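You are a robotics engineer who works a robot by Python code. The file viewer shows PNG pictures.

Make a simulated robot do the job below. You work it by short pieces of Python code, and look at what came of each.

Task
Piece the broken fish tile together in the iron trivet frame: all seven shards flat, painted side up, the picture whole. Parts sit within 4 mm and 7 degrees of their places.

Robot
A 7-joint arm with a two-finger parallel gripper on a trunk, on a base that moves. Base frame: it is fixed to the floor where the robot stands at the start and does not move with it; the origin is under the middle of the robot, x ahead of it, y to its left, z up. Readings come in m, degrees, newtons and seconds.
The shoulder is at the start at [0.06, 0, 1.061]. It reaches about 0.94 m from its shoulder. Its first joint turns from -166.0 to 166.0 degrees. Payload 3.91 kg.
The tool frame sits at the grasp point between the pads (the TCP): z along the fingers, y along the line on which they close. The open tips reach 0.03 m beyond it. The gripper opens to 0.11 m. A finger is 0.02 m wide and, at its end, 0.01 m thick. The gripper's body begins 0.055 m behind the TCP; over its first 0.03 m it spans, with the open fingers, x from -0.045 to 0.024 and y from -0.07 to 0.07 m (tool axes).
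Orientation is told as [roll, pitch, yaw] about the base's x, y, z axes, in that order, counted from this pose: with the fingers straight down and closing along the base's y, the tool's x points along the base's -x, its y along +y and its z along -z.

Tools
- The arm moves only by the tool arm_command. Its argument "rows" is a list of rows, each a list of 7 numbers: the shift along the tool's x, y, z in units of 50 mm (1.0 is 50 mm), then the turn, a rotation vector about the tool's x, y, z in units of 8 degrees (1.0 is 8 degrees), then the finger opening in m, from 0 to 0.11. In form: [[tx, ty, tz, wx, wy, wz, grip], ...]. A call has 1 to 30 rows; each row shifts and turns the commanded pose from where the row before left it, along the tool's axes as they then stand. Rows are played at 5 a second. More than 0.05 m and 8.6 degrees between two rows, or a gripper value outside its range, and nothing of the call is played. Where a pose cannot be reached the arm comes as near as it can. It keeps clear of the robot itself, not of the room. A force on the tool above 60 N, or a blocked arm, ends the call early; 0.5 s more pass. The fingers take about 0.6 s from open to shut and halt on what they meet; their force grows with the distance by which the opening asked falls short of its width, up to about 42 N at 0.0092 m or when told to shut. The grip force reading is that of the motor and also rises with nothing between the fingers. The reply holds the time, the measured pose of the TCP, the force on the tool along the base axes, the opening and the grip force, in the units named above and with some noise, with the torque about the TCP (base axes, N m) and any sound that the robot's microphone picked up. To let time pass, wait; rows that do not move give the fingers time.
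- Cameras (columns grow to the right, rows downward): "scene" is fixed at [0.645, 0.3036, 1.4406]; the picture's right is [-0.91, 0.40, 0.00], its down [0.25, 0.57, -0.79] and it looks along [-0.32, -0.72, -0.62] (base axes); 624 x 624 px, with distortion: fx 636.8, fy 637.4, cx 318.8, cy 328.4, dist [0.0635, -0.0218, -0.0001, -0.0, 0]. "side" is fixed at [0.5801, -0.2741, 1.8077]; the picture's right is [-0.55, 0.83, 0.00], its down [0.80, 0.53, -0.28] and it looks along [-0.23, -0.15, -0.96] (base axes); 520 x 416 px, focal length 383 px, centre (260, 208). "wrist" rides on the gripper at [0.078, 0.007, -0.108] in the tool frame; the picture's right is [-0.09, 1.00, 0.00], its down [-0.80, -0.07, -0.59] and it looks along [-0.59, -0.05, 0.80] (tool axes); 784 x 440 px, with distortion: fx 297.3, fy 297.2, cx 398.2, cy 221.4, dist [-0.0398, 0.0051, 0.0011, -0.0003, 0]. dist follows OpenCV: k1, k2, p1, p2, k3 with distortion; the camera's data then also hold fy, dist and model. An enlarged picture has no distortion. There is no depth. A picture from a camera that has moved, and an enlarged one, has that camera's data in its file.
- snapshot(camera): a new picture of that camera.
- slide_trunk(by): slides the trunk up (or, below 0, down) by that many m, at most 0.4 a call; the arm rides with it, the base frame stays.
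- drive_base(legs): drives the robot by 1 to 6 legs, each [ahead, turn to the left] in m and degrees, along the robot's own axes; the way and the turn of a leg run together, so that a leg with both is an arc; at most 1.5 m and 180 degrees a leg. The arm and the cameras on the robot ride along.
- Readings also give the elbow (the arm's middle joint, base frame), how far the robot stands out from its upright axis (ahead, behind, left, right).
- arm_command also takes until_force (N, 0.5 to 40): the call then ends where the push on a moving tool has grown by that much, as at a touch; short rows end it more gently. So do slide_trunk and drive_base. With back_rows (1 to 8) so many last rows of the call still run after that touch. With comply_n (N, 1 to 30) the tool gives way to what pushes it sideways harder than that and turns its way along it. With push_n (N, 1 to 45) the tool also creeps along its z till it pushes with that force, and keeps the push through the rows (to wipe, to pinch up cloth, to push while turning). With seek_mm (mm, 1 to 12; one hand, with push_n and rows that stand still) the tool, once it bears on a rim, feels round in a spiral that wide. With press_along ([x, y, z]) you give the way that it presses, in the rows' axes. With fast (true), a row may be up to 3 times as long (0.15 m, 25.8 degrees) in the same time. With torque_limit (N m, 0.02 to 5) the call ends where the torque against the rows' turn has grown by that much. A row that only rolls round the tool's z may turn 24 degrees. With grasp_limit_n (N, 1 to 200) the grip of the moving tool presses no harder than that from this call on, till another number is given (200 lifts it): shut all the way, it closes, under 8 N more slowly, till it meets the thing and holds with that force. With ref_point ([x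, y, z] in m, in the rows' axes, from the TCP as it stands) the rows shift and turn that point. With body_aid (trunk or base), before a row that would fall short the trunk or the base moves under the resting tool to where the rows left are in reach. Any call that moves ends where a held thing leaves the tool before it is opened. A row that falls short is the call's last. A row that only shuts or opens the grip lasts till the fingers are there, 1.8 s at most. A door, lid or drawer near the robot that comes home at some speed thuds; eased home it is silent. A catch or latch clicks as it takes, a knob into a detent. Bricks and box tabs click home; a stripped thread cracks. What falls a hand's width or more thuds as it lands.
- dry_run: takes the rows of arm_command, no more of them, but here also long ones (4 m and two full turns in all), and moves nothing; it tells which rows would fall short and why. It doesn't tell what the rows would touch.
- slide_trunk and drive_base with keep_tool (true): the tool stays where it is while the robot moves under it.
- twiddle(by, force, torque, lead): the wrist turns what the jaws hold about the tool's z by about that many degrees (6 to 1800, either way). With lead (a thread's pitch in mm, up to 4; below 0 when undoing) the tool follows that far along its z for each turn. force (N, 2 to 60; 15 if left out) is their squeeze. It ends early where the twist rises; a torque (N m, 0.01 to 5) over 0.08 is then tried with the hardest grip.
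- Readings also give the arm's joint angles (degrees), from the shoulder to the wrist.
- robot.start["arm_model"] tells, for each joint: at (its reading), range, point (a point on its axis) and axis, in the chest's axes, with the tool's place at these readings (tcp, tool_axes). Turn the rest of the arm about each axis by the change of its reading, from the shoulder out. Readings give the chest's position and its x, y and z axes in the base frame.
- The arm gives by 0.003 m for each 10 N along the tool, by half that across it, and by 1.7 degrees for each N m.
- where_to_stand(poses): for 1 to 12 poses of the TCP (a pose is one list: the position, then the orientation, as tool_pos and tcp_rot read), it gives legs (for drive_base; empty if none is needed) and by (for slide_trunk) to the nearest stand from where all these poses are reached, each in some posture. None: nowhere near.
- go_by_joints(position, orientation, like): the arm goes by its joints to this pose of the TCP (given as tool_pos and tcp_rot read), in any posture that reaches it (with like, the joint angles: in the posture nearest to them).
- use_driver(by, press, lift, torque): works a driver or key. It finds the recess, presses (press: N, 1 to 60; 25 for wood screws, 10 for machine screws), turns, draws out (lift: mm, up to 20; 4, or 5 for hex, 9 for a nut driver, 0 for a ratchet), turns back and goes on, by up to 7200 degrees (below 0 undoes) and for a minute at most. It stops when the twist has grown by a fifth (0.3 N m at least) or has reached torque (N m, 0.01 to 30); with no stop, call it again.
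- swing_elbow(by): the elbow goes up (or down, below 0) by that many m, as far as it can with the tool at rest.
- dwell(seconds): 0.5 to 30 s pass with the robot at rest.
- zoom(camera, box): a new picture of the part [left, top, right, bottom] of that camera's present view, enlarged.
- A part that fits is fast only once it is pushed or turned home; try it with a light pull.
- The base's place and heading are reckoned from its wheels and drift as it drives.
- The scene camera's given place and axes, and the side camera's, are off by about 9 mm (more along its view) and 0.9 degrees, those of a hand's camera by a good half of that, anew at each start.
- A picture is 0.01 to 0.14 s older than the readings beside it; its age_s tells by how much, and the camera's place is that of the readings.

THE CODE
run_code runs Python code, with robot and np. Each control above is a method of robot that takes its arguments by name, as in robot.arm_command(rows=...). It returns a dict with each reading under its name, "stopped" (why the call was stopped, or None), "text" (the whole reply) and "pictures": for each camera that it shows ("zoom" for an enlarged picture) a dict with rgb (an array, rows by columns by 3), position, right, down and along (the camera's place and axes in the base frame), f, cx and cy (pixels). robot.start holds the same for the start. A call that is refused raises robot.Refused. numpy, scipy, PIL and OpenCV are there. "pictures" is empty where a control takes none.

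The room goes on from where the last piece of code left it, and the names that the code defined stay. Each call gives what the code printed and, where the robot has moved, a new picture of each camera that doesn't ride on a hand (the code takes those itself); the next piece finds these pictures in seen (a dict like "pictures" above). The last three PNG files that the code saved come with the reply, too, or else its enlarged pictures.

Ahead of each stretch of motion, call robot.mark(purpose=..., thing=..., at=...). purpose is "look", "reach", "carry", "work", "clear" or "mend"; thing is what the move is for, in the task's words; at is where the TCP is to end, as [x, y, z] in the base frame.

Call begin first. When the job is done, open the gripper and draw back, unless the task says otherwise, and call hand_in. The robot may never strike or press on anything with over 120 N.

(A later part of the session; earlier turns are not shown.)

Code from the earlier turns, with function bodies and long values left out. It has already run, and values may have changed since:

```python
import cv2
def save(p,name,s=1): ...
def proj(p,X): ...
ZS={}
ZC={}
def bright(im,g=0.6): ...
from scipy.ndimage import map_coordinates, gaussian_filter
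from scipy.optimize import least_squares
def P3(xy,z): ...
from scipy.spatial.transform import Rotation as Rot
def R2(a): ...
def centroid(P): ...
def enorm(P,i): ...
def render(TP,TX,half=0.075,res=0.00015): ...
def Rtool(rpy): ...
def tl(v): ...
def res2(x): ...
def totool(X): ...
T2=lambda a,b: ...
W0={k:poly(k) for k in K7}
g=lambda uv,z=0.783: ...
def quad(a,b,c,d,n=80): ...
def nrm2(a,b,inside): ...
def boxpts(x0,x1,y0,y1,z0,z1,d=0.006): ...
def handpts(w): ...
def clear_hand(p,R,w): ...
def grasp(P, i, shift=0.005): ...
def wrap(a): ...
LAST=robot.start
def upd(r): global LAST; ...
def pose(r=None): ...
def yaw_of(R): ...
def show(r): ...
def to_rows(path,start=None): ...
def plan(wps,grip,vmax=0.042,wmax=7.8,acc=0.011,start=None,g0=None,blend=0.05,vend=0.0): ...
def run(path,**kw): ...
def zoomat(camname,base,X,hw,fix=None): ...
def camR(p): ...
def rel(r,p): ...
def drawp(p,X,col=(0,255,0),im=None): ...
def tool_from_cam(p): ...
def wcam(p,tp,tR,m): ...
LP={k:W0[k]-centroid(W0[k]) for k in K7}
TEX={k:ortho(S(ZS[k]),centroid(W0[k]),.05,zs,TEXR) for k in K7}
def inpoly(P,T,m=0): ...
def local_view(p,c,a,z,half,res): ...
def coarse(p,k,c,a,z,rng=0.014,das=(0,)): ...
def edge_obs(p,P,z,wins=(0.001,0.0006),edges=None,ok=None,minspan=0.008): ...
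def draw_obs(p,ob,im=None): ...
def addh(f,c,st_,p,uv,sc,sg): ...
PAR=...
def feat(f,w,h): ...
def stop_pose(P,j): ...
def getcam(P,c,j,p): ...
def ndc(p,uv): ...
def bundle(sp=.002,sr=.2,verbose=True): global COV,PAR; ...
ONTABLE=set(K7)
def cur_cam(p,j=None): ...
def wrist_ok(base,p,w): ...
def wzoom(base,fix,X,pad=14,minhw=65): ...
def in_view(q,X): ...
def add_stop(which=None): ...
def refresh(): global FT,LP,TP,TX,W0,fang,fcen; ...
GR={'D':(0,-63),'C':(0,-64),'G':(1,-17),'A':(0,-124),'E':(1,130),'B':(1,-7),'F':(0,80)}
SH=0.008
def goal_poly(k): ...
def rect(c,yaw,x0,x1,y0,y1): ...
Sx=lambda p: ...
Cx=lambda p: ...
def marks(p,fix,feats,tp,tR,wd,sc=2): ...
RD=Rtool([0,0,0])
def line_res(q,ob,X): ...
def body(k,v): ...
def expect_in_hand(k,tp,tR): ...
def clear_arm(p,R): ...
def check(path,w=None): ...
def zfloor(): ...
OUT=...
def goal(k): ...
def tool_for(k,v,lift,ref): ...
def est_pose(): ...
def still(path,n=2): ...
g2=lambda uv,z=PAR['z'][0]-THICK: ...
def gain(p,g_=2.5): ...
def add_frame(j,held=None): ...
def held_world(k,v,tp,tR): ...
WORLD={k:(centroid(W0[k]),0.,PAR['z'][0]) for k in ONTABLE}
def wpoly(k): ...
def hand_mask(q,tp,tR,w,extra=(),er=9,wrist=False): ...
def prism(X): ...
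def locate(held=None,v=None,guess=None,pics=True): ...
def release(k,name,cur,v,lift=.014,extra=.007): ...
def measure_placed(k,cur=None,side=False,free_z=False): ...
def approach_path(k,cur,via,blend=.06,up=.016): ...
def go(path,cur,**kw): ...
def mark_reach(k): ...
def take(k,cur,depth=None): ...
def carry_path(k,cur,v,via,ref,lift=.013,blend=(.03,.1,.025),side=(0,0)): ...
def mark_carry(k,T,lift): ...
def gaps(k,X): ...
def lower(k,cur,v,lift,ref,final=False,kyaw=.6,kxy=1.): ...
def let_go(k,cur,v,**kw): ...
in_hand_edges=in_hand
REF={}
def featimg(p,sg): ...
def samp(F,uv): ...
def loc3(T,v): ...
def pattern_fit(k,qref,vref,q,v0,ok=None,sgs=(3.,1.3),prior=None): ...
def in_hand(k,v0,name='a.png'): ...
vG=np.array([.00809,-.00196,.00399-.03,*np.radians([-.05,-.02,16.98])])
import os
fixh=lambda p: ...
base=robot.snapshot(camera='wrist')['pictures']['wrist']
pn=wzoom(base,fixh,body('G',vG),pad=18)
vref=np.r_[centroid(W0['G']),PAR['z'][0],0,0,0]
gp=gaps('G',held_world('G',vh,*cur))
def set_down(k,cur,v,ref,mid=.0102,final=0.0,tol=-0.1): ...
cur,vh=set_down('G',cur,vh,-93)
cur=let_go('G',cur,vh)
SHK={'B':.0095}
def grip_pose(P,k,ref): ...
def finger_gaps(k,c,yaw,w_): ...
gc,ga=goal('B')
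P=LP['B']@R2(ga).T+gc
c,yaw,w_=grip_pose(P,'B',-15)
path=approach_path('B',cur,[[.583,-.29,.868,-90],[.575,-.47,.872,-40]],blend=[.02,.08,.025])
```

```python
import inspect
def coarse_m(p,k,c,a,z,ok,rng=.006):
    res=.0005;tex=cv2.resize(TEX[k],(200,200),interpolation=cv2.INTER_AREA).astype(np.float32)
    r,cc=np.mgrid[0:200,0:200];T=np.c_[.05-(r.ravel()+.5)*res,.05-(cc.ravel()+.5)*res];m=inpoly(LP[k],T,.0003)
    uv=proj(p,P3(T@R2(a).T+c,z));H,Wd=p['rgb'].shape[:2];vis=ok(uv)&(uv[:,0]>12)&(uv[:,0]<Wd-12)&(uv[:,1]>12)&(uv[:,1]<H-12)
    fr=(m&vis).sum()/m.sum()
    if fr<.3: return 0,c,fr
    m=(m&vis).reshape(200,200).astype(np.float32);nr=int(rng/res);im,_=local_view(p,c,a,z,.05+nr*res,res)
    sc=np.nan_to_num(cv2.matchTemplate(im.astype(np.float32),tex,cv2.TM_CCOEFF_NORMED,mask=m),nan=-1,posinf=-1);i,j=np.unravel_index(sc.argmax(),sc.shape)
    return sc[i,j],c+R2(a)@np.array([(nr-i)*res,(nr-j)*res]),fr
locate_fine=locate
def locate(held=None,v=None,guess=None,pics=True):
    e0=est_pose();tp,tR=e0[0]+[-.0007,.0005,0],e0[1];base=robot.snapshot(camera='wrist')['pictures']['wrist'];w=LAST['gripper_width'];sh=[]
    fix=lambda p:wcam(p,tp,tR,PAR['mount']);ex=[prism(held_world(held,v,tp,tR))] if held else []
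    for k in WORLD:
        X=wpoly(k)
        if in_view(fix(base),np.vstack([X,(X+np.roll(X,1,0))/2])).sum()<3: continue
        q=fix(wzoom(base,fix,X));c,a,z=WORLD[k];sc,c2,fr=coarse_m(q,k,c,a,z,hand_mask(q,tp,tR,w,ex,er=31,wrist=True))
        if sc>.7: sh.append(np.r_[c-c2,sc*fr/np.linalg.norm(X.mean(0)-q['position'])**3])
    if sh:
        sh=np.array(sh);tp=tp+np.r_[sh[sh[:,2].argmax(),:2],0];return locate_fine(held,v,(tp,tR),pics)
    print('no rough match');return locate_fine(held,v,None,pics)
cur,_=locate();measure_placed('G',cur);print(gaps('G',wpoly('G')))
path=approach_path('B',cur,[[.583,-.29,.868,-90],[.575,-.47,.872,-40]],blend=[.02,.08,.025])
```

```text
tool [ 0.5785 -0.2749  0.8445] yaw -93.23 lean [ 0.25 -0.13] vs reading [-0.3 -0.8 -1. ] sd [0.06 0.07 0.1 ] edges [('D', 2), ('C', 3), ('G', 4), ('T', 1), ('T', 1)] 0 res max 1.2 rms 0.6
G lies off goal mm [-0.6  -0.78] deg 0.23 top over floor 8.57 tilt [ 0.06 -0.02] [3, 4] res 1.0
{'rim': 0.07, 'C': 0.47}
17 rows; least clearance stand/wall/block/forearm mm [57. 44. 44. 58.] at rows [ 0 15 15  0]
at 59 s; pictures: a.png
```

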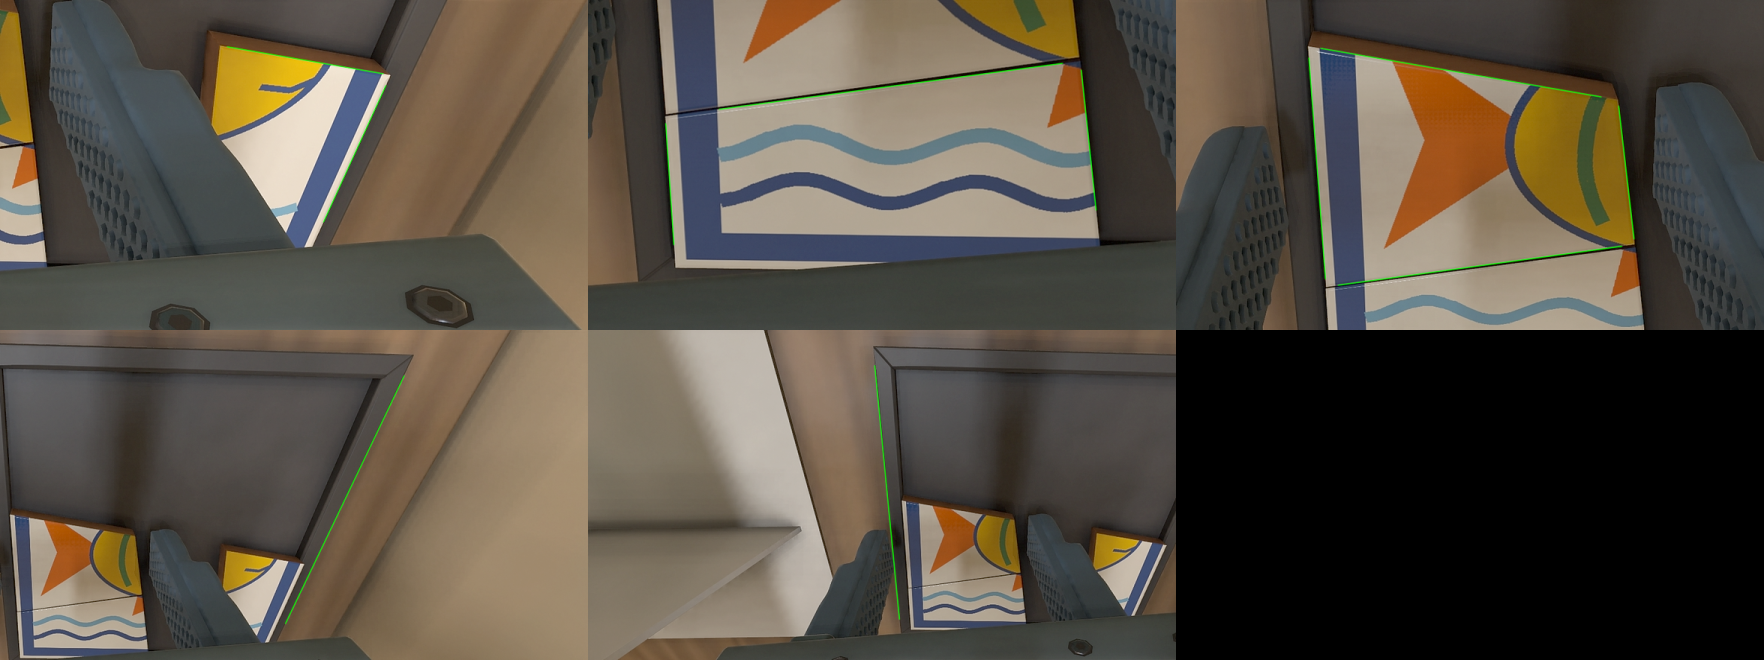

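```python
OUT['B']=(0,0);SHK['B']=.009
path=approach_path('B',cur,[[.583,-.29,.868,-90],[.575,-.47,.872,-40]],blend=[.02,.08,.025])
mark_reach('B');r=go(path,cur)
cur,_=locate()
for m in 'DCG': measure_placed(m,None,side=True)
cur,vh=take('B',cur)
path,T=carry_path('B',cur,vh,[[.615,-.43,.878,-12]],-15,lift=.014,blend=(.03,.08,.025))
```

```text
17 rows; least clearance stand/wall/block/forearm mm [57. 44. 44. 58.] at rows [ 0 15 15  0]
t 62.5 pos [0.5099, -0.6083, 0.8359] rot [0.2, 0.1, -7.5] F [-0.4, -0.9, 1.0] w 0.0853 ff 0.1 stop None
  q [-22.7, 57.0, 13.6, 96.3, -23.2, 29.8, -15.3] elbow [0.3279, -0.5161, 1.3288] trunk [-0.597, 0.013]
tool [ 0.5084 -0.6077  0.8362] yaw -7.75 lean [-0.16  0.3 ] vs reading [-0.5  1.2 -1.4] sd [0.07 0.06 0.09] edges [('A', 2), ('B', 4), ('F', 4)] 0 res max 1.4 rms 0.5
D lies off goal mm [ 0.36 -0.42] deg 0.25 top over floor 8.51 tilt [-0.06 -0.02] [4, 4] res 0.8
C lies off goal mm [-0.54 -0.19] deg -0.08 top over floor 8.52 tilt [-0.03  0.02] [4, 4] res 1.2
G lies off goal mm [-0.67 -0.91] deg 0.20 top over floor 8.45 tilt [ 0.04 -0.01] [4, 4] res 2.6
1 rows; least clearance stand/wall/block/forearm mm [217.  45.  42. 162.] at rows [0 0 0 0]
t 64.0 pos [0.5079, -0.6081, 0.8137] rot [-0.3, -0.2, -7.1] F [-0.2, 0.6, -0.5] w 0.0822 ff 0.1 stop None
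  q [-23.7, 59.3, 12.3, 95.9, -24.1, 27.2, -14.6] elbow [0.3385, -0.5192, 1.3139] trunk [-0.597, 0.013]
tool [ 0.5082 -0.6067  0.8147] yaw -7.26 lean [ 0.03 -0.28] vs reading [-0.8  0.5  0.4] sd [0.07 0.05 0.11] edges [('B', 4), ('F', 3)] 0 res max 0.7 rms 0.3
  depth before closing 4.65 side error [0.6 0.9]
t 65.8 pos [0.5081, -0.6064, 0.8165] rot [-0.4, 0.0, -7.1] F [-0.1, -0.7, 0.8] w 0.0685 ff 11.2 stop None
  q [-23.7, 59.1, 12.2, 96.0, -24.1, 27.3, -14.6] elbow [0.3371, -0.5178, 1.3121] trunk [-0.597, 0.013]
  width expected 0.0696
B match 0.88 [(0, 52), (2, 59), (3, 38)] xy [-8.61  1.5 ] depth 3.23 tilt [ 0.37 -0.17] turn 7.17 res 0.1
15 rows; least clearance stand/wall/block/forearm mm [73. 46. 47. 99.] at rows [ 7  1  0 12]
[  0.6355  -0.3176   0.846  -14.6818] every row is in reach
at 66 s; pictures: scene, side, a.png, b.png
```

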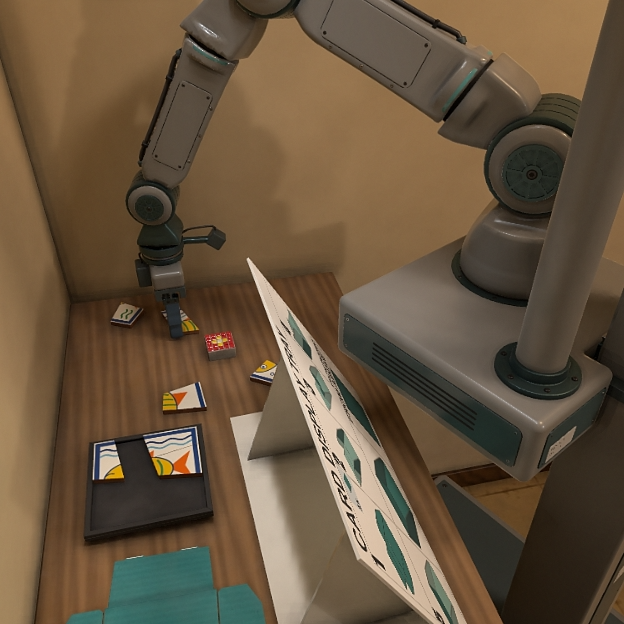

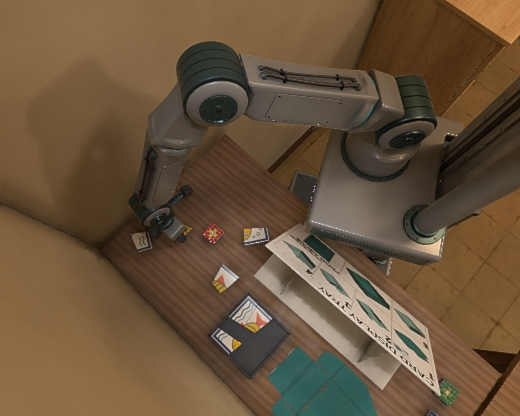

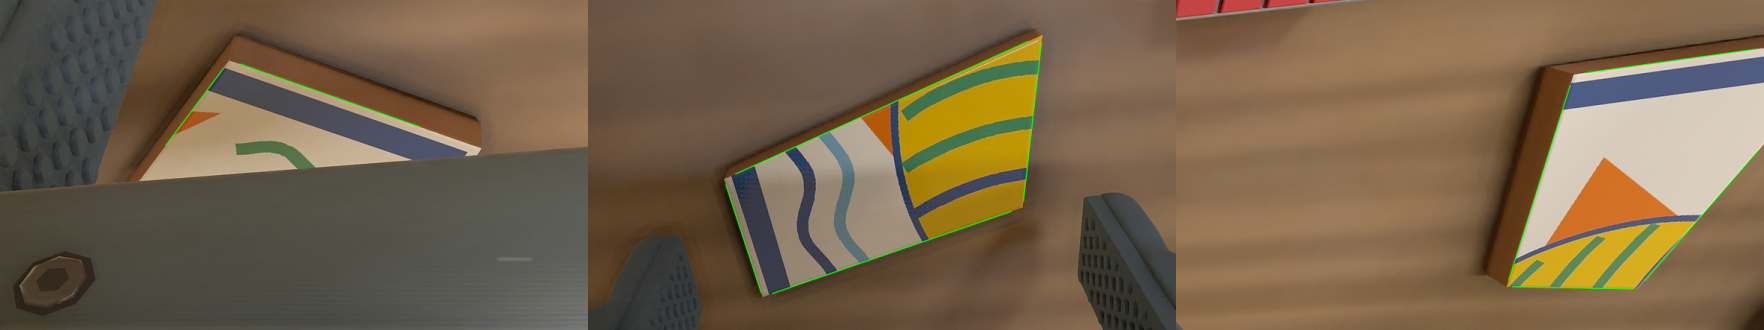

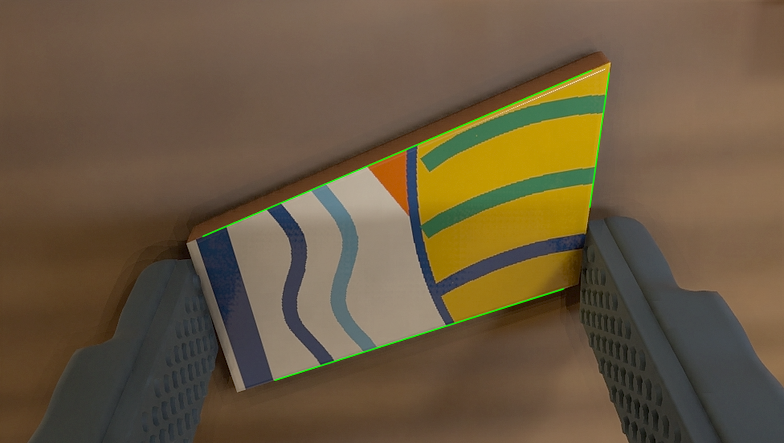

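```python
mark_carry('B',T,.014);go(path,cur)
cur,vh=locate('B',vh);gp=gaps('B',held_world('B',vh,*cur));print(gp,finger_gaps('B',cur[0][:2],yaw_of(cur[1]),LAST['gripper_width']))
```

```text
t 68.9 pos [0.6358, -0.3189, 0.8458] rot [0.0, -0.2, -14.6] F [-1.0, -0.2, -1.5] w 0.0685 ff 11.4 stop None
  q [-59.8, 55.3, 10.2, 97.0, -17.3, 29.0, 21.8] elbow [0.4327, -0.3338, 1.3361] trunk [-0.597, 0.013]
B in hand, change mm [-0.02 -0.    0.05] deg [0.05 0.07 0.02] misfit 0.10
tool [ 0.6349 -0.3187  0.8463] yaw -14.65 lean [0.16 0.09] vs reading [-0.5  2.  -0.2] sd [0.06 0.04 0.05] edges [('F', 4), ('D', 3), ('C', 3), ('G', 3), ('T', 1), ('T', 1), ('T', 1)] 2 res max 3.1 rms 0.9
  shard off goal mm [-0.5  -1.01] deg 0.06 bottom over floor [14.6 14.1 13.9 14.5]
{'rim': -0.16, 'D': 2.32, 'C': 1.67, 'G': 1.76} {'C': 6.1, 'D': 0.1}
at 69 s; pictures: scene, side, a.png
```

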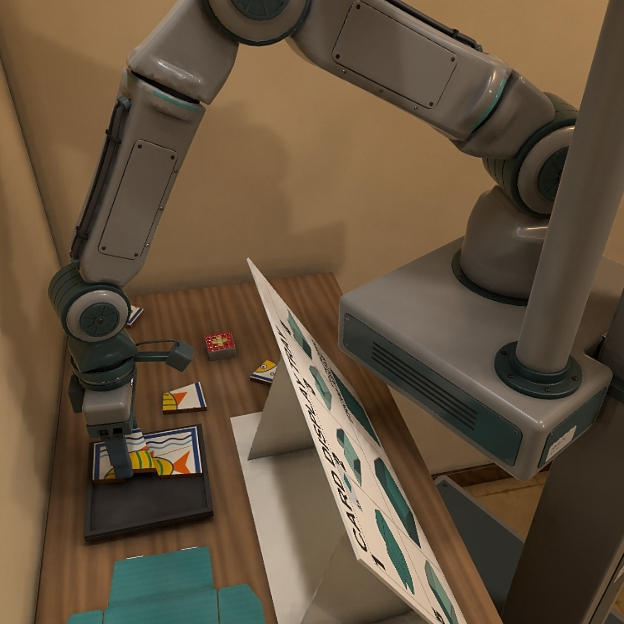

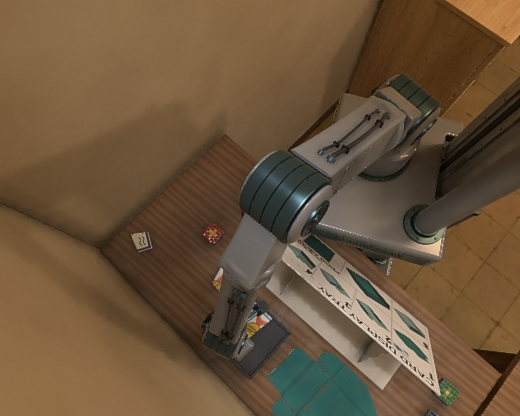

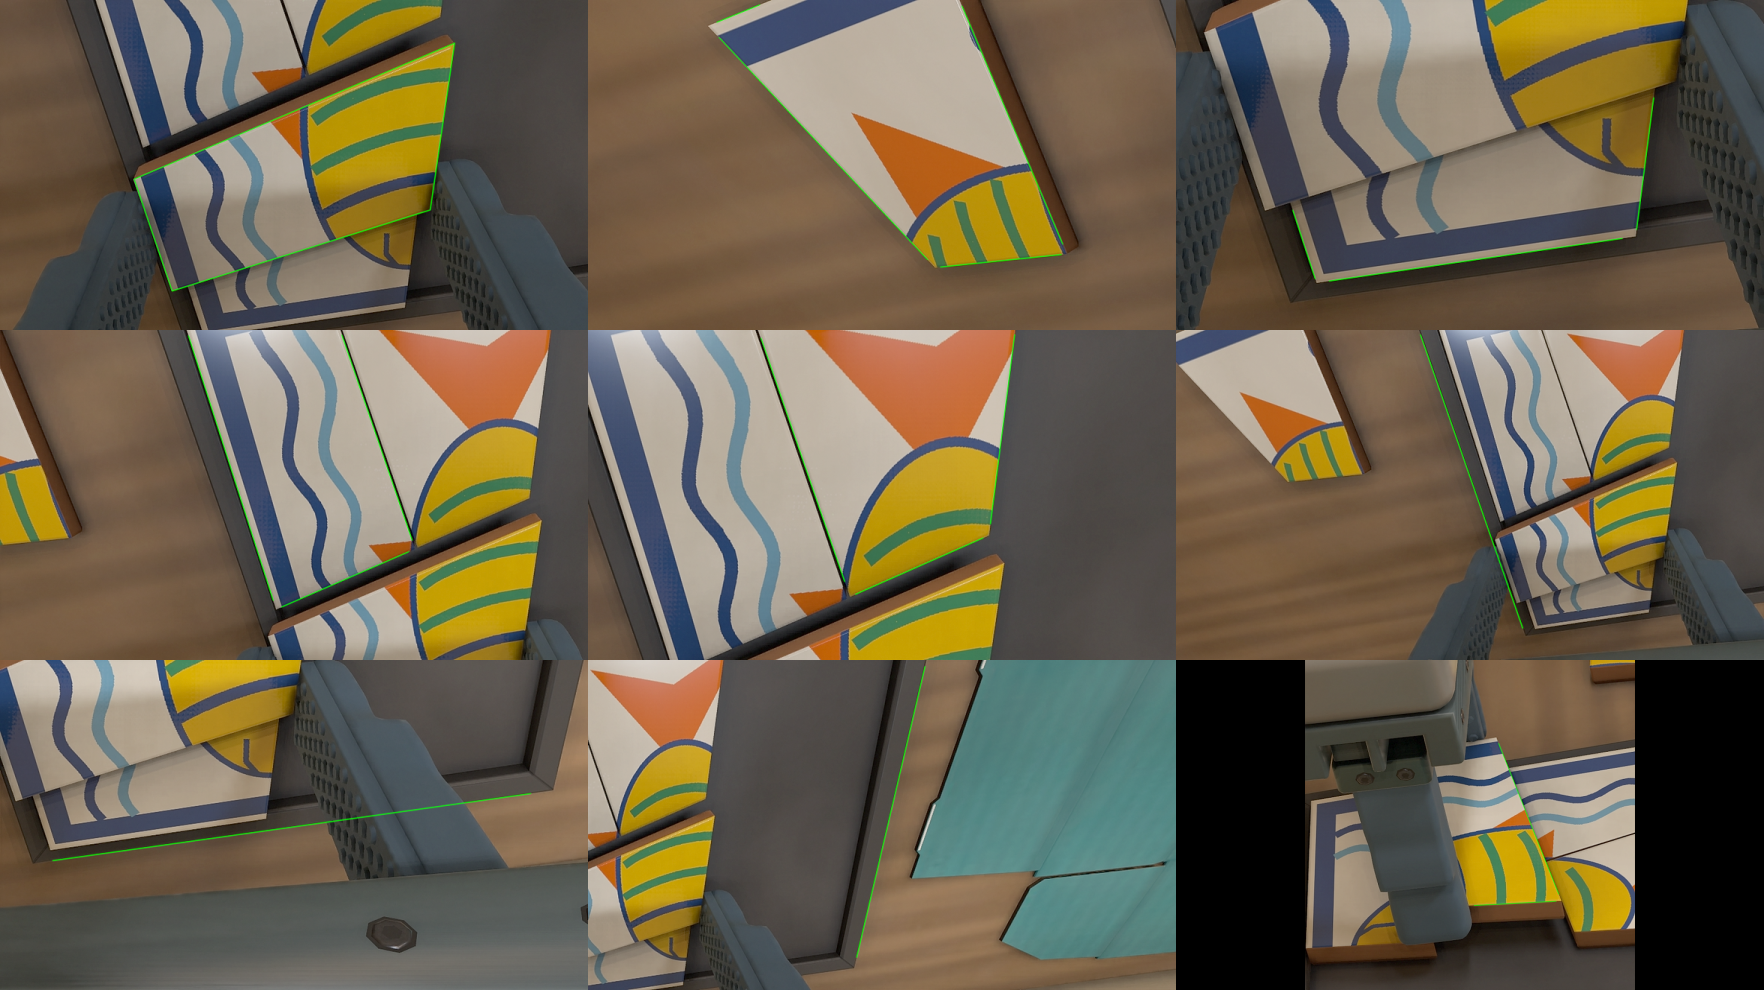

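```python
cur,vh,gp=lower('B',cur,vh,.0063,-15,kyaw=0,kxy=.85);fg=finger_gaps('B',cur[0][:2],yaw_of(cur[1]),LAST['gripper_width']);print(fg)
```

```text
t 69.9 pos [0.6348, -0.3171, 0.8367] rot [0.0, -0.2, -14.6] F [-0.2, 0.0, -0.4] w 0.0685 ff 11.2 stop None
  q [-60.1, 56.2, 9.8, 97.0, -17.4, 28.1, 22.1] elbow [0.4355, -0.3332, 1.3333] trunk [-0.597, 0.013]
B in hand, change mm [ 0.   -0.    0.02] deg [0.04 0.03 0.02] misfit 0.10
tool [ 0.6337 -0.3174  0.8377] yaw -14.62 lean [0.16 0.1 ] vs reading [-2.3  1.2  0.1] sd [0.07 0.04 0.05] edges [('F', 4), ('D', 3), ('C', 2), ('G', 2), ('T', 1), ('T', 1), ('T', 1)] 2 res max 3.1 rms 0.8
  shard off goal mm [-1.73  0.28] deg 0.09 bottom over floor [6.  5.5 5.3 5.9]
  gaps {'rim': 0.89, 'D': 3.57, 'C': 0.5, 'G': 0.59}
{'C': 4.6, 'D': 1.0}
at 70 s; pictures: scene, side, a.png
```

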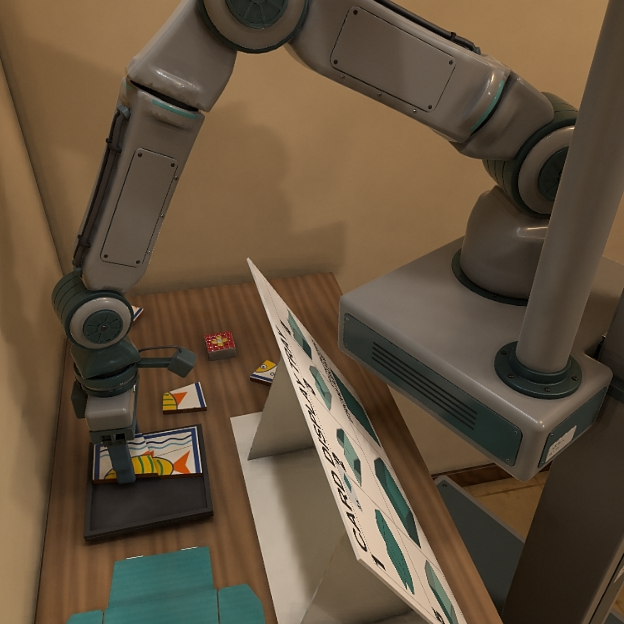

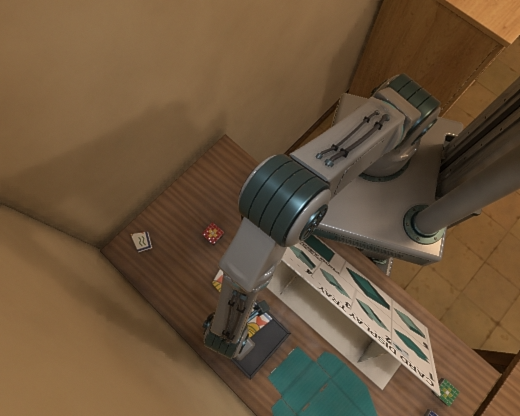

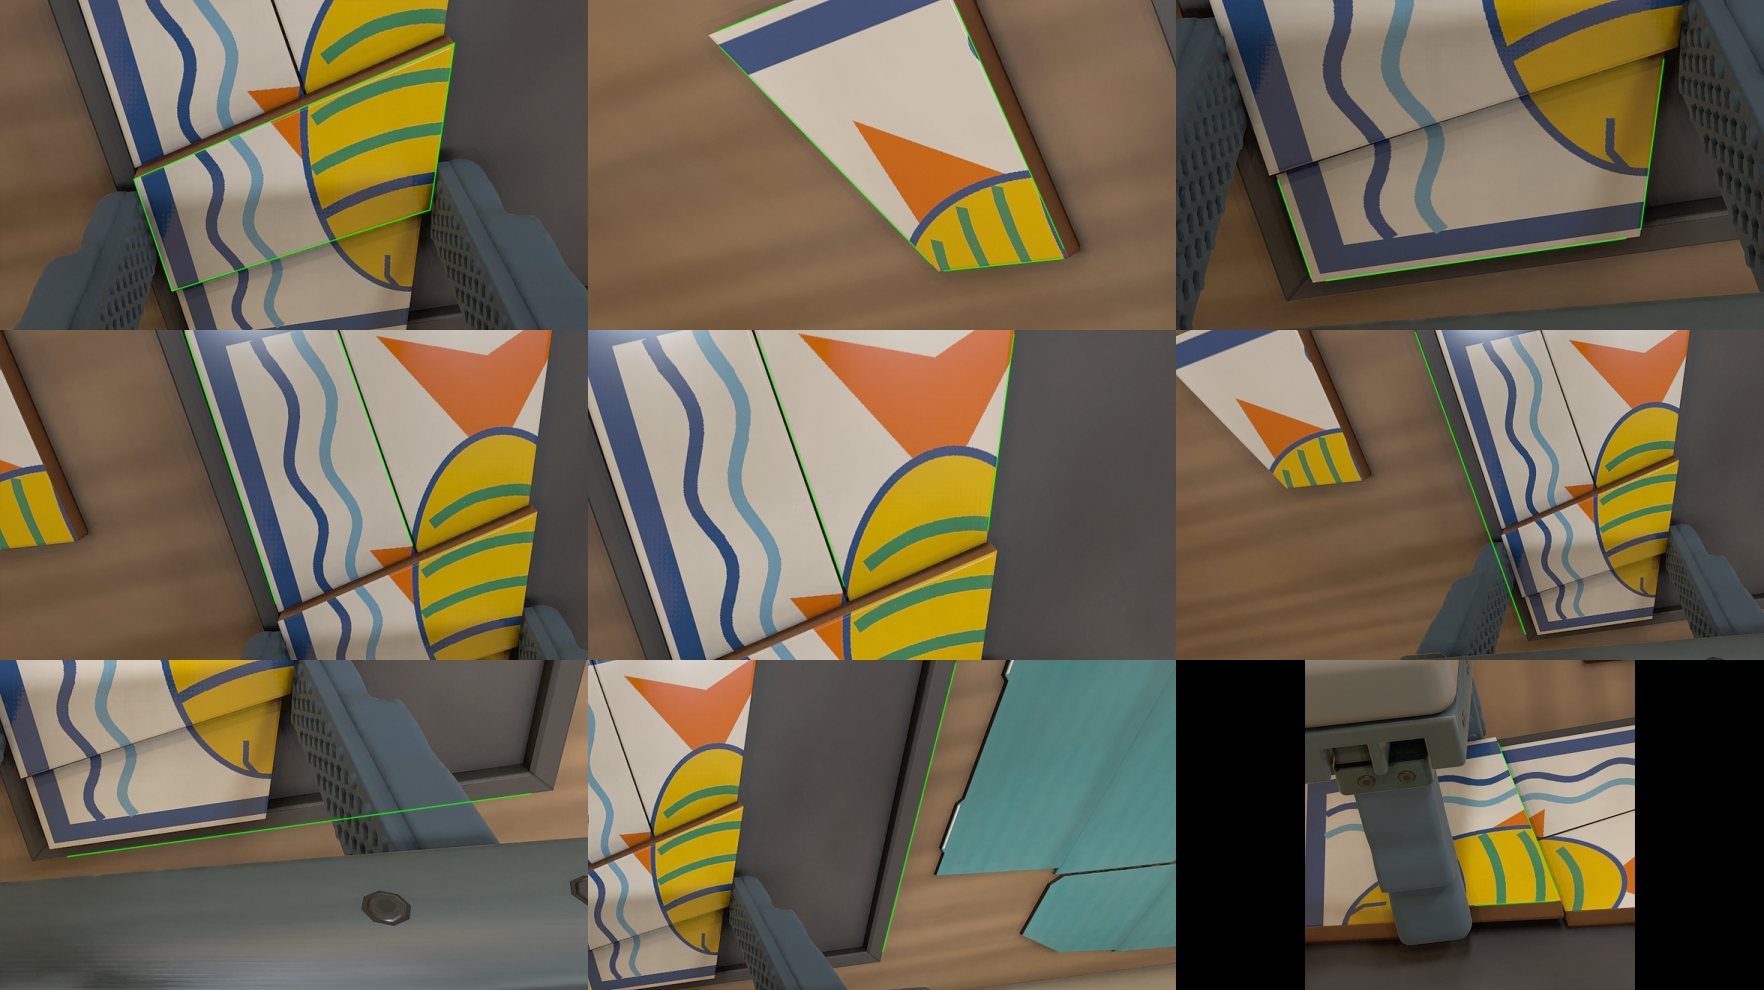

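```python
OUT['B']=(.0002,0)
cur,vh,gp=lower('B',cur,vh,0.0,-15,final=True,kyaw=0,kxy=.85);print(finger_gaps('B',cur[0][:2],yaw_of(cur[1]),LAST['gripper_width']))
```

```text
t 71.0 pos [0.6366, -0.3179, 0.8321] rot [0.0, -0.2, -14.6] F [0.0, 0.2, -0.4] w 0.0685 ff 11.6 stop None
  q [-60.3, 57.0, 9.7, 96.2, -17.4, 28.1, 22.1] elbow [0.4401, -0.3314, 1.33] trunk [-0.597, 0.013]
B in hand, change mm [ 0.09 -0.01 -0.14] deg [-0.13 -0.15 -0.01] misfit 0.10
tool [ 0.636  -0.3167  0.833 ] yaw -14.60 lean [0.17 0.12] vs reading [-0.6  0.3  0.2] sd [0.07 0.04 0.06] edges [('F', 4), ('D', 3), ('C', 2), ('G', 2), ('T', 1), ('T', 1), ('T', 1)] 2 res max 3.3 rms 1.0
  shard off goal mm [0.64 0.7 ] deg 0.06 bottom over floor [1.1 0.8 0.5 0.8]
  gaps {'rim': 1.93, 'D': 1.15, 'C': 2.94, 'G': 3.03}
{'C': 6.7, 'D': 2.2}
at 71 s; pictures: scene, side, a.png
```

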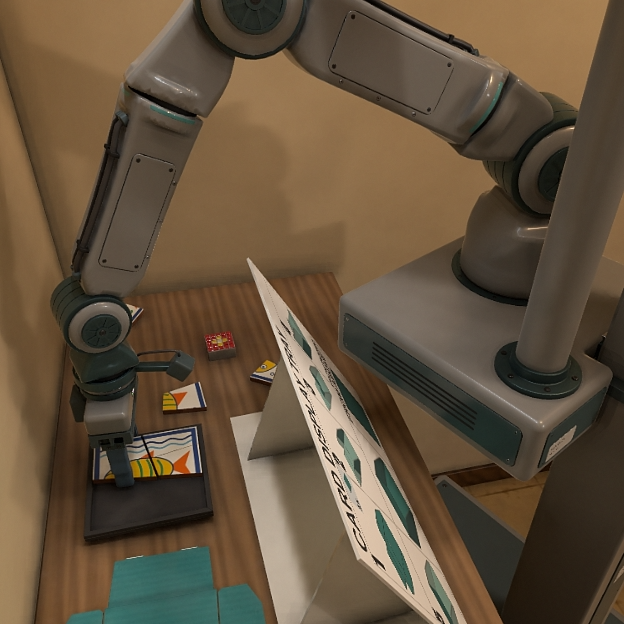

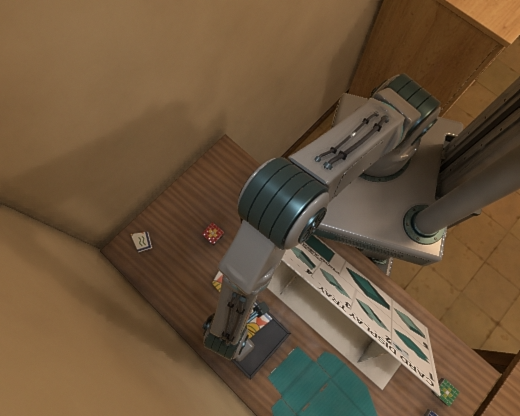

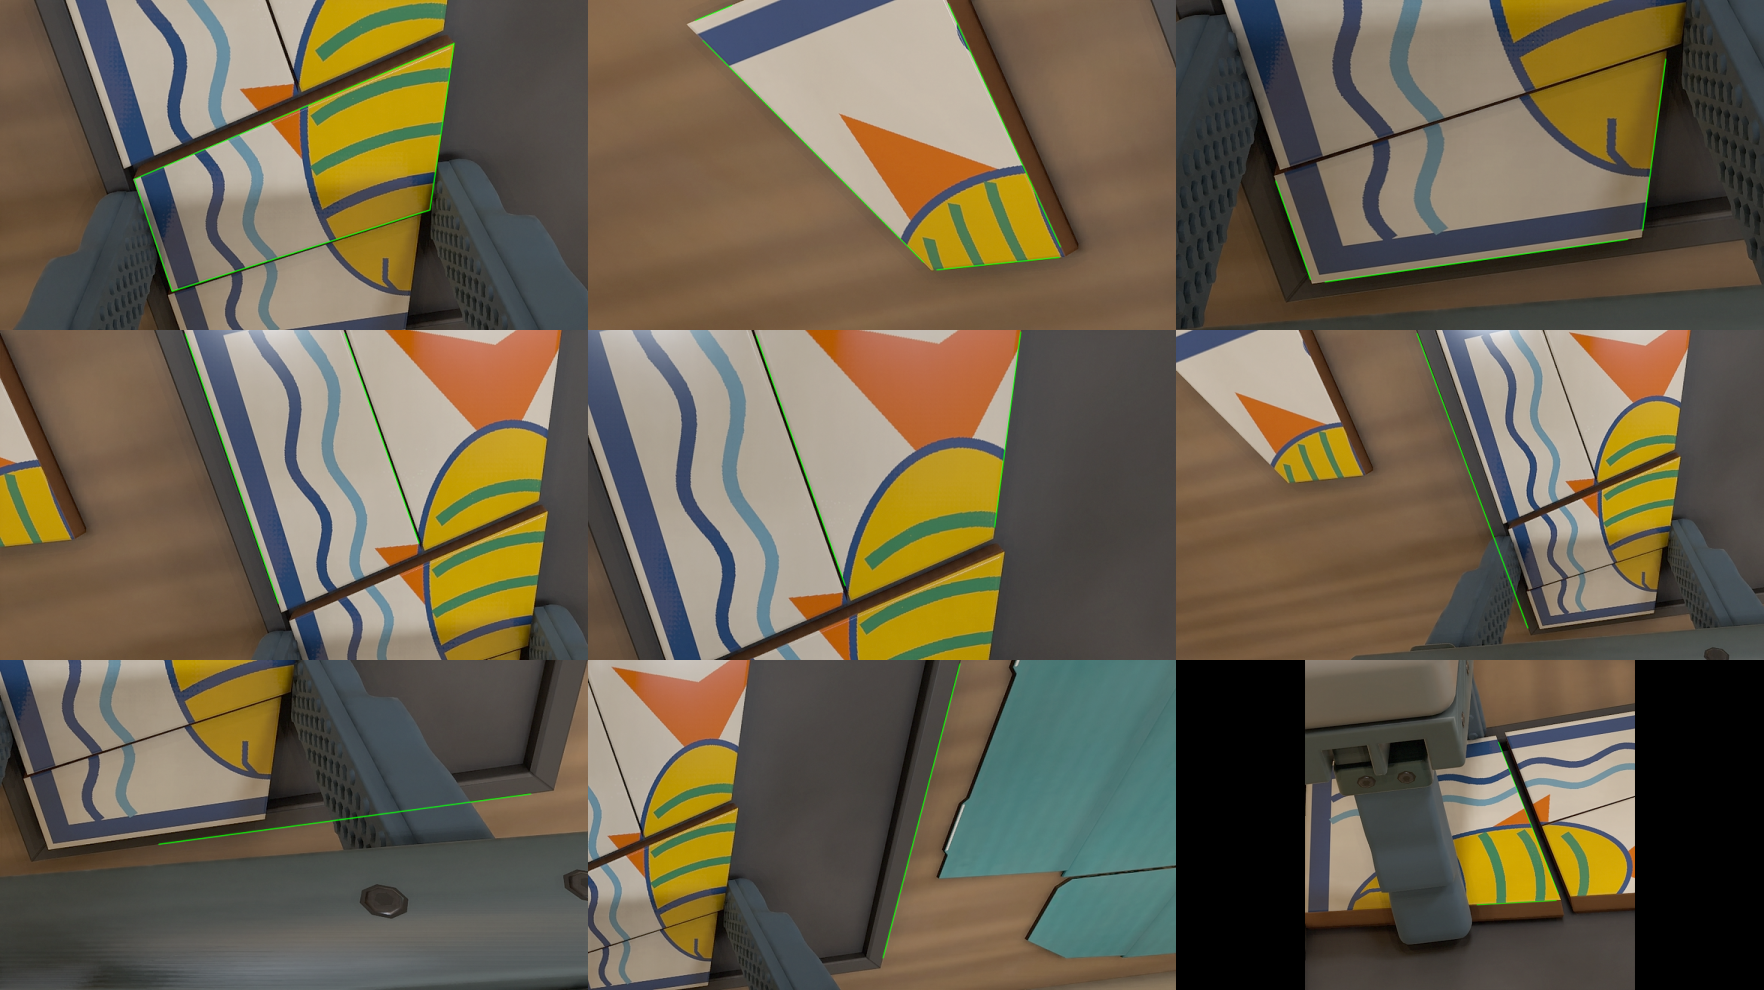

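```python
OUT['B']=(-.0001,0)
cur,vh,gp=lower('B',cur,vh,0.0001,-15,final=True,kyaw=0,kxy=.8);print(finger_gaps('B',cur[0][:2],yaw_of(cur[1]),LAST['gripper_width']))
```

```text
t 71.6 pos [0.6373, -0.3185, 0.8309] rot [0.0, -0.2, -14.6] F [-0.7, 0.9, -0.9] w 0.0685 ff 12.5 stop None
  q [-60.2, 57.0, 9.7, 96.2, -17.4, 28.0, 22.0] elbow [0.4403, -0.3315, 1.3249] trunk [-0.597, 0.013]
B in hand, change mm [ 0.09 -0.01 -0.14] deg [-0.13 -0.15 -0.01] misfit 0.10
tool [ 0.6357 -0.3177  0.8326] yaw -14.60 lean [0.2  0.13] vs reading [-2.   0.4  0.2] sd [0.07 0.05 0.06] edges [('F', 4), ('D', 3), ('C', 2), ('G', 2), ('T', 1), ('T', 1), ('T', 1)] 2 res max 3.2 rms 1.0
  shard off goal mm [0.42 0.01] deg 0.08 bottom over floor [0.8 0.4 0.1 0.5]
  gaps {'rim': 0.9, 'D': 1.43, 'C': 2.61, 'G': 2.71}
{'C': 6.6, 'D': 1.2}
at 72 s; pictures: scene, side, a.png
```

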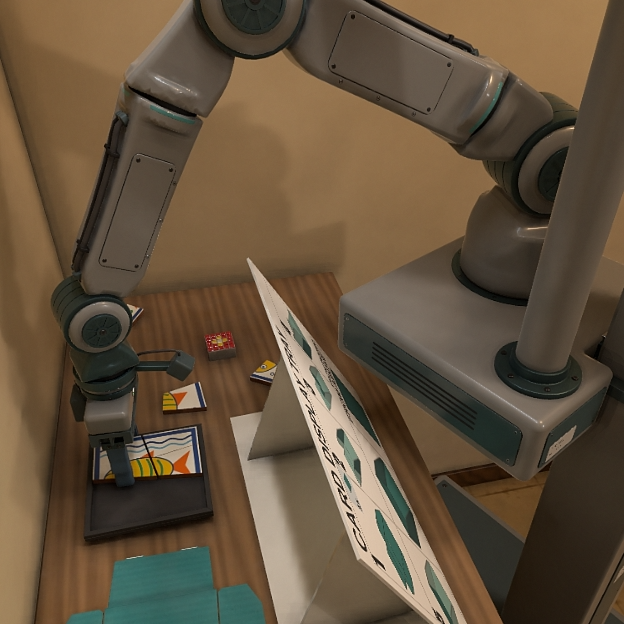

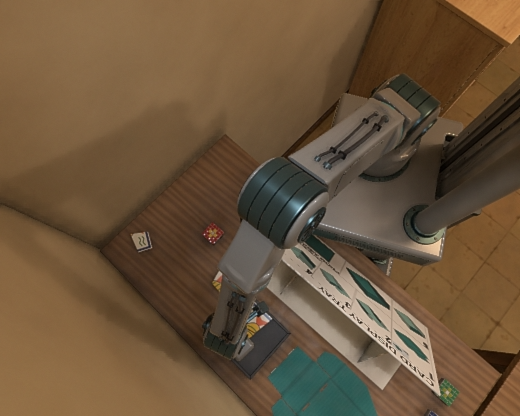

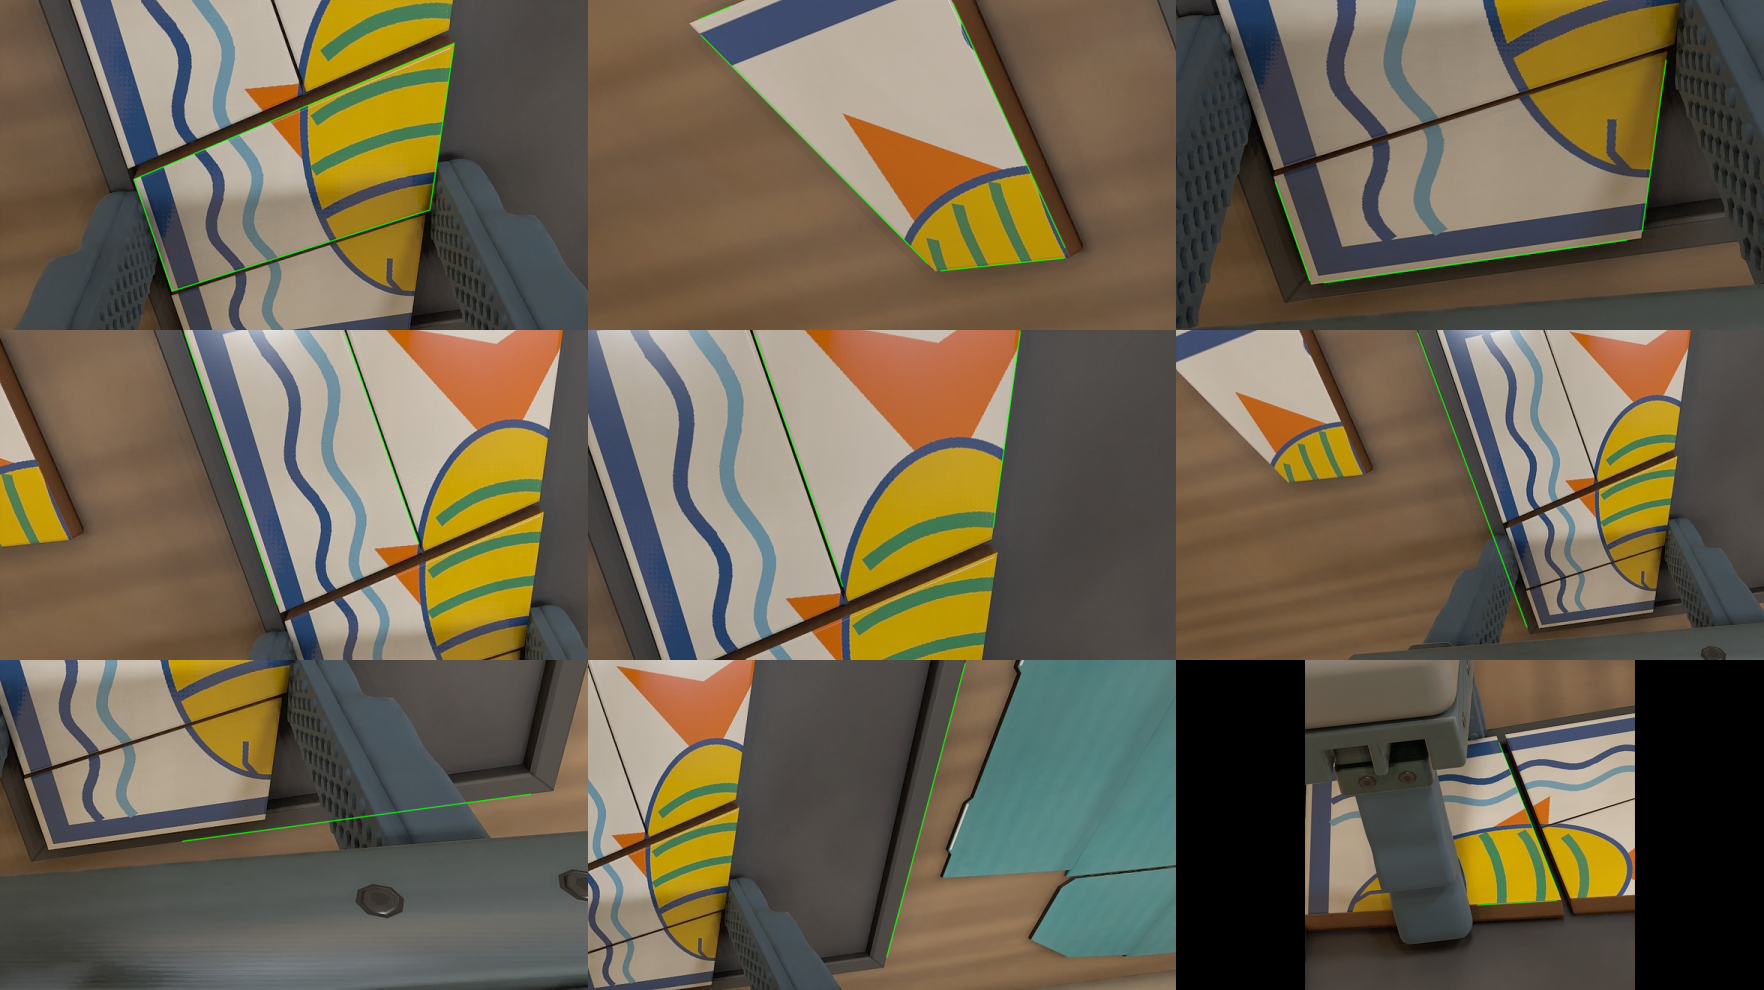

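```python
cur=let_go('B',cur,vh)
path=approach_path('A',cur,[[.632,-.33,.868,-20],[.585,-.53,.872,-90]],blend=[.02,.08,.025])
print(robot.dry_run(rows=to_rows(path,cur))['text'])
```

```text
t 73.1 pos [0.6368, -0.3182, 0.8458] rot [0.0, -0.2, -14.6] F [-0.3, 0.9, 0.8] w 0.0756 ff 0.0 stop None
  q [-59.9, 55.2, 10.1, 97.0, -17.2, 29.0, 21.9] elbow [0.4317, -0.3345, 1.3399] trunk [-0.597, 0.013]
tool [ 0.6349 -0.3175  0.8466] yaw -14.64 lean [0.17 0.09] vs reading [-1.1  0.4 -0.3] sd [0.06 0.04 0.07] edges [('F', 4), ('D', 4), ('C', 3), ('G', 3), ('T', 1), ('T', 1), ('T', 1)] 0 res max 3.2 rms 0.8
B lies off goal mm [ 0.39 -0.1 ] deg 0.16 top over floor 8.55 tilt [-0.1   0.04] [2, 4] res 0.5
B lies off goal mm [ 0.39 -0.1 ] deg 0.16 top over floor 8.55 tilt [-0.04 -0.  ] [2, 4] res 0.6
  gaps {'rim': 0.78, 'D': 1.49, 'C': 2.56, 'G': 2.66}
19 rows; least clearance stand/wall/block/forearm mm [ 75.  20.  83. 101.] at rows [ 0 17  9  0]
every row is in reach
at 73 s; pictures: scene, side, b.png
```

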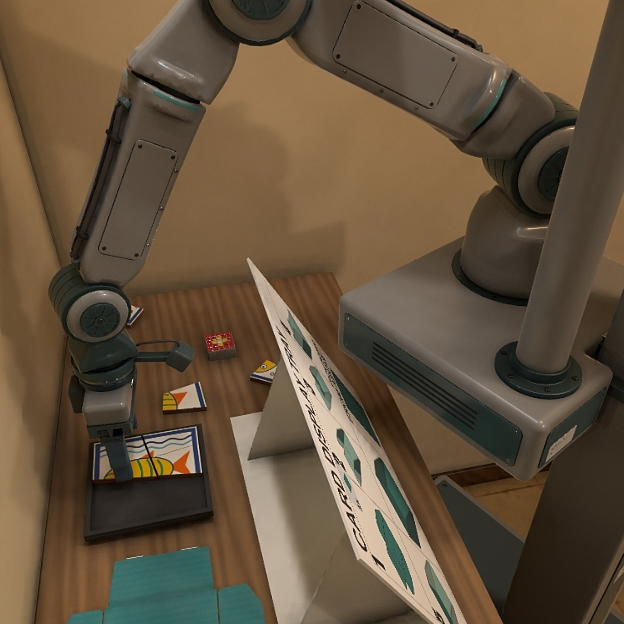

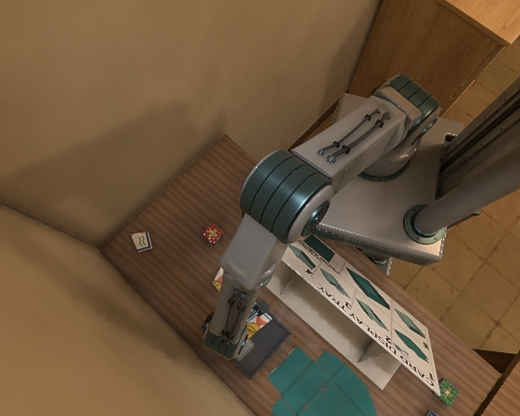

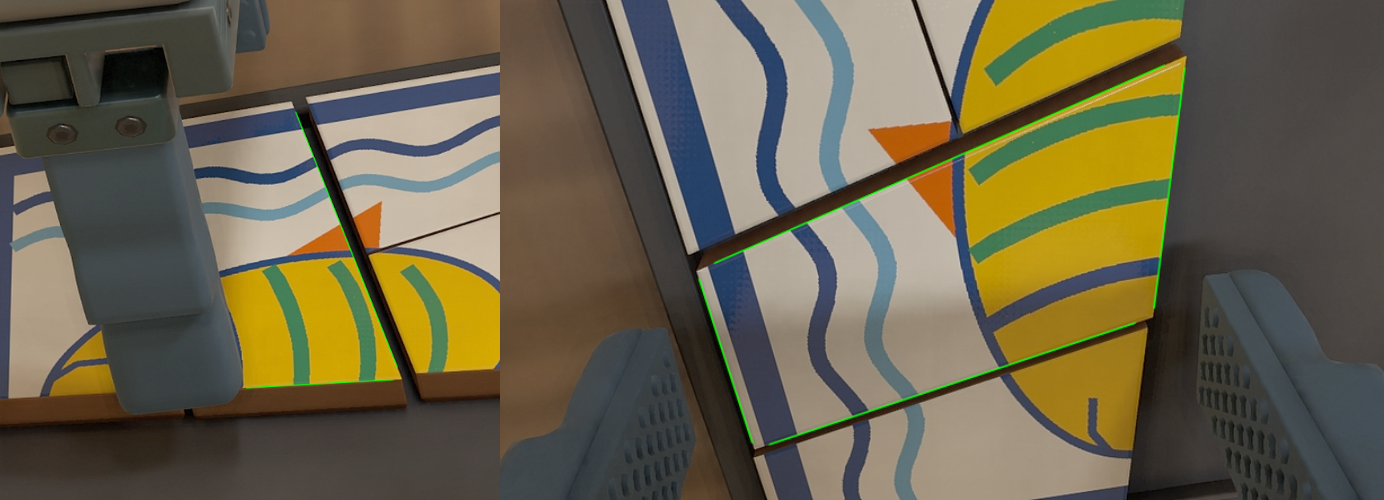

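```python
def take(k,cur,depth=.0035,lo=.0031,hi=.0047):
    c,yaw,w_=grip_pose(W0[k],k,GR[k][1]);mark_reach(k);zg=PAR['z'][0]+.03-depth
    path=still(plan([[*c,zg,yaw]],w_+.010,vmax=.009,acc=.004,start=cur,g0=LAST['gripper_width']),1);check(path[-1:])
    r=go(path,cur)
    if r['stopped']: raise RuntimeError(r['stopped'])
    cur,_=locate(pics=False);dz=zg-cur[0][2];print('  depth before closing %.2f'%((depth+dz)*1000),'side error',((cur[0][:2]-c)*1000).round(1))
    if not lo<depth+dz<hi:
        p2=cur[0]+[0,0,dz*(1 if dz<0 else .5)];path=[(p2,cur[1],w_+.010),(p2,cur[1],0.0)]
    else: path=[(*cur,0.0)]
    go(path,cur,grasp_limit_n=14);print('  width expected %.4f'%w_)
    WORLD.pop(k);ONTABLE.discard(k);v,_=in_hand(k,expect_in_hand(k,*path[-1][:2]),'b.png')
    tp=path[-1][0].copy();tp[2]=PAR['z'][0]-v[2];return (tp,path[-1][1]),v
mark_reach('A');r=go(path,cur)
if r['stopped'] is None:
    cur,_=locate()
    for m in 'DCGB': measure_placed(m,None,side=True)
    cur,vh=take('A',cur)
    OUT['A']=(.0001,.0002)
    path,T=carry_path('A',cur,vh,[[.59,-.40,.878,-102]],-95,lift=.014,blend=(.03,.08,.025))
```

```text
t 77.3 pos [0.5834, -0.6514, 0.8332] rot [-0.3, 0.0, -123.8] F [0.1, -0.7, 0.2] w 0.0589 ff 0.1 stop None
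  q [-40.9, 65.2, -11.7, 75.0, 16.1, 41.5, 74.1] elbow [0.4071, -0.462, 1.2788] trunk [-0.597, 0.013]
tool [ 0.581  -0.6505  0.8351] yaw -123.87 lean [-0.23  0.09] vs reading [0.9 1.3 0.3] sd [0.1 0.1 0.2] edges [('A', 4)] 0 res max 0.4 rms 0.3
D lies off goal mm [ 0.36 -0.42] deg 0.25 top over floor 8.50 tilt [-0.05 -0.02] [4, 4] res 1.0
C lies off goal mm [-0.58 -0.18] deg -0.07 top over floor 8.42 tilt [-0.05  0.02] [4, 4] res 1.2
G lies off goal mm [-0.67 -0.91] deg 0.21 top over floor 8.45 tilt [ 0.05 -0.  ] [4, 4] res 2.6
B lies off goal mm [ 0.4  -0.13] deg 0.20 top over floor 8.48 tilt [-0.04  0.01] [4, 4] res 0.6
1 rows; least clearance stand/wall/block/forearm mm [282.  20. 123. 171.] at rows [0 0 0 0]
t 78.6 pos [0.5829, -0.6515, 0.8151] rot [0.0, 0.0, -123.7] F [-0.1, -0.6, 0.0] w 0.0525 ff 0.0 stop None
  q [-40.7, 67.4, -11.3, 74.0, 16.4, 40.1, 73.9] elbow [0.4063, -0.4674, 1.2615] trunk [-0.597, 0.013]
tool [ 0.5812 -0.6508  0.8163] yaw -123.84 lean [0.08 0.01] vs reading [0.2 1.4 0.8] sd [0.08 0.09 0.18] edges [('A', 4)] 0 res max 0.8 rms 0.3
  depth before closing 3.04 side error [ 0.5 -0.1]
t 79.9 pos [0.5824, -0.652, 0.8153] rot [0.5, 0.1, -123.6] F [0.7, 0.5, -0.5] w 0.0416 ff 11.3 stop None
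  q [-40.5, 67.2, -11.2, 74.4, 16.4, 39.5, 73.6] elbow [0.4085, -0.4628, 1.2637] trunk [-0.597, 0.013]
  width expected 0.0422
A match 0.83 [(0, 12), (1, 49), (2, 16), (3, 60)] xy [7.38 0.85] depth 3.64 tilt [-0.49 -0.12] turn 123.88 res 0.2
18 rows; least clearance stand/wall/block/forearm mm [59. 20. 87. 51.] at rows [15  1  6 15]
[  0.5811  -0.2281   0.8456 -95.0677] every row is in reach
at 80 s; pictures: scene, side, a.png, b.png
```

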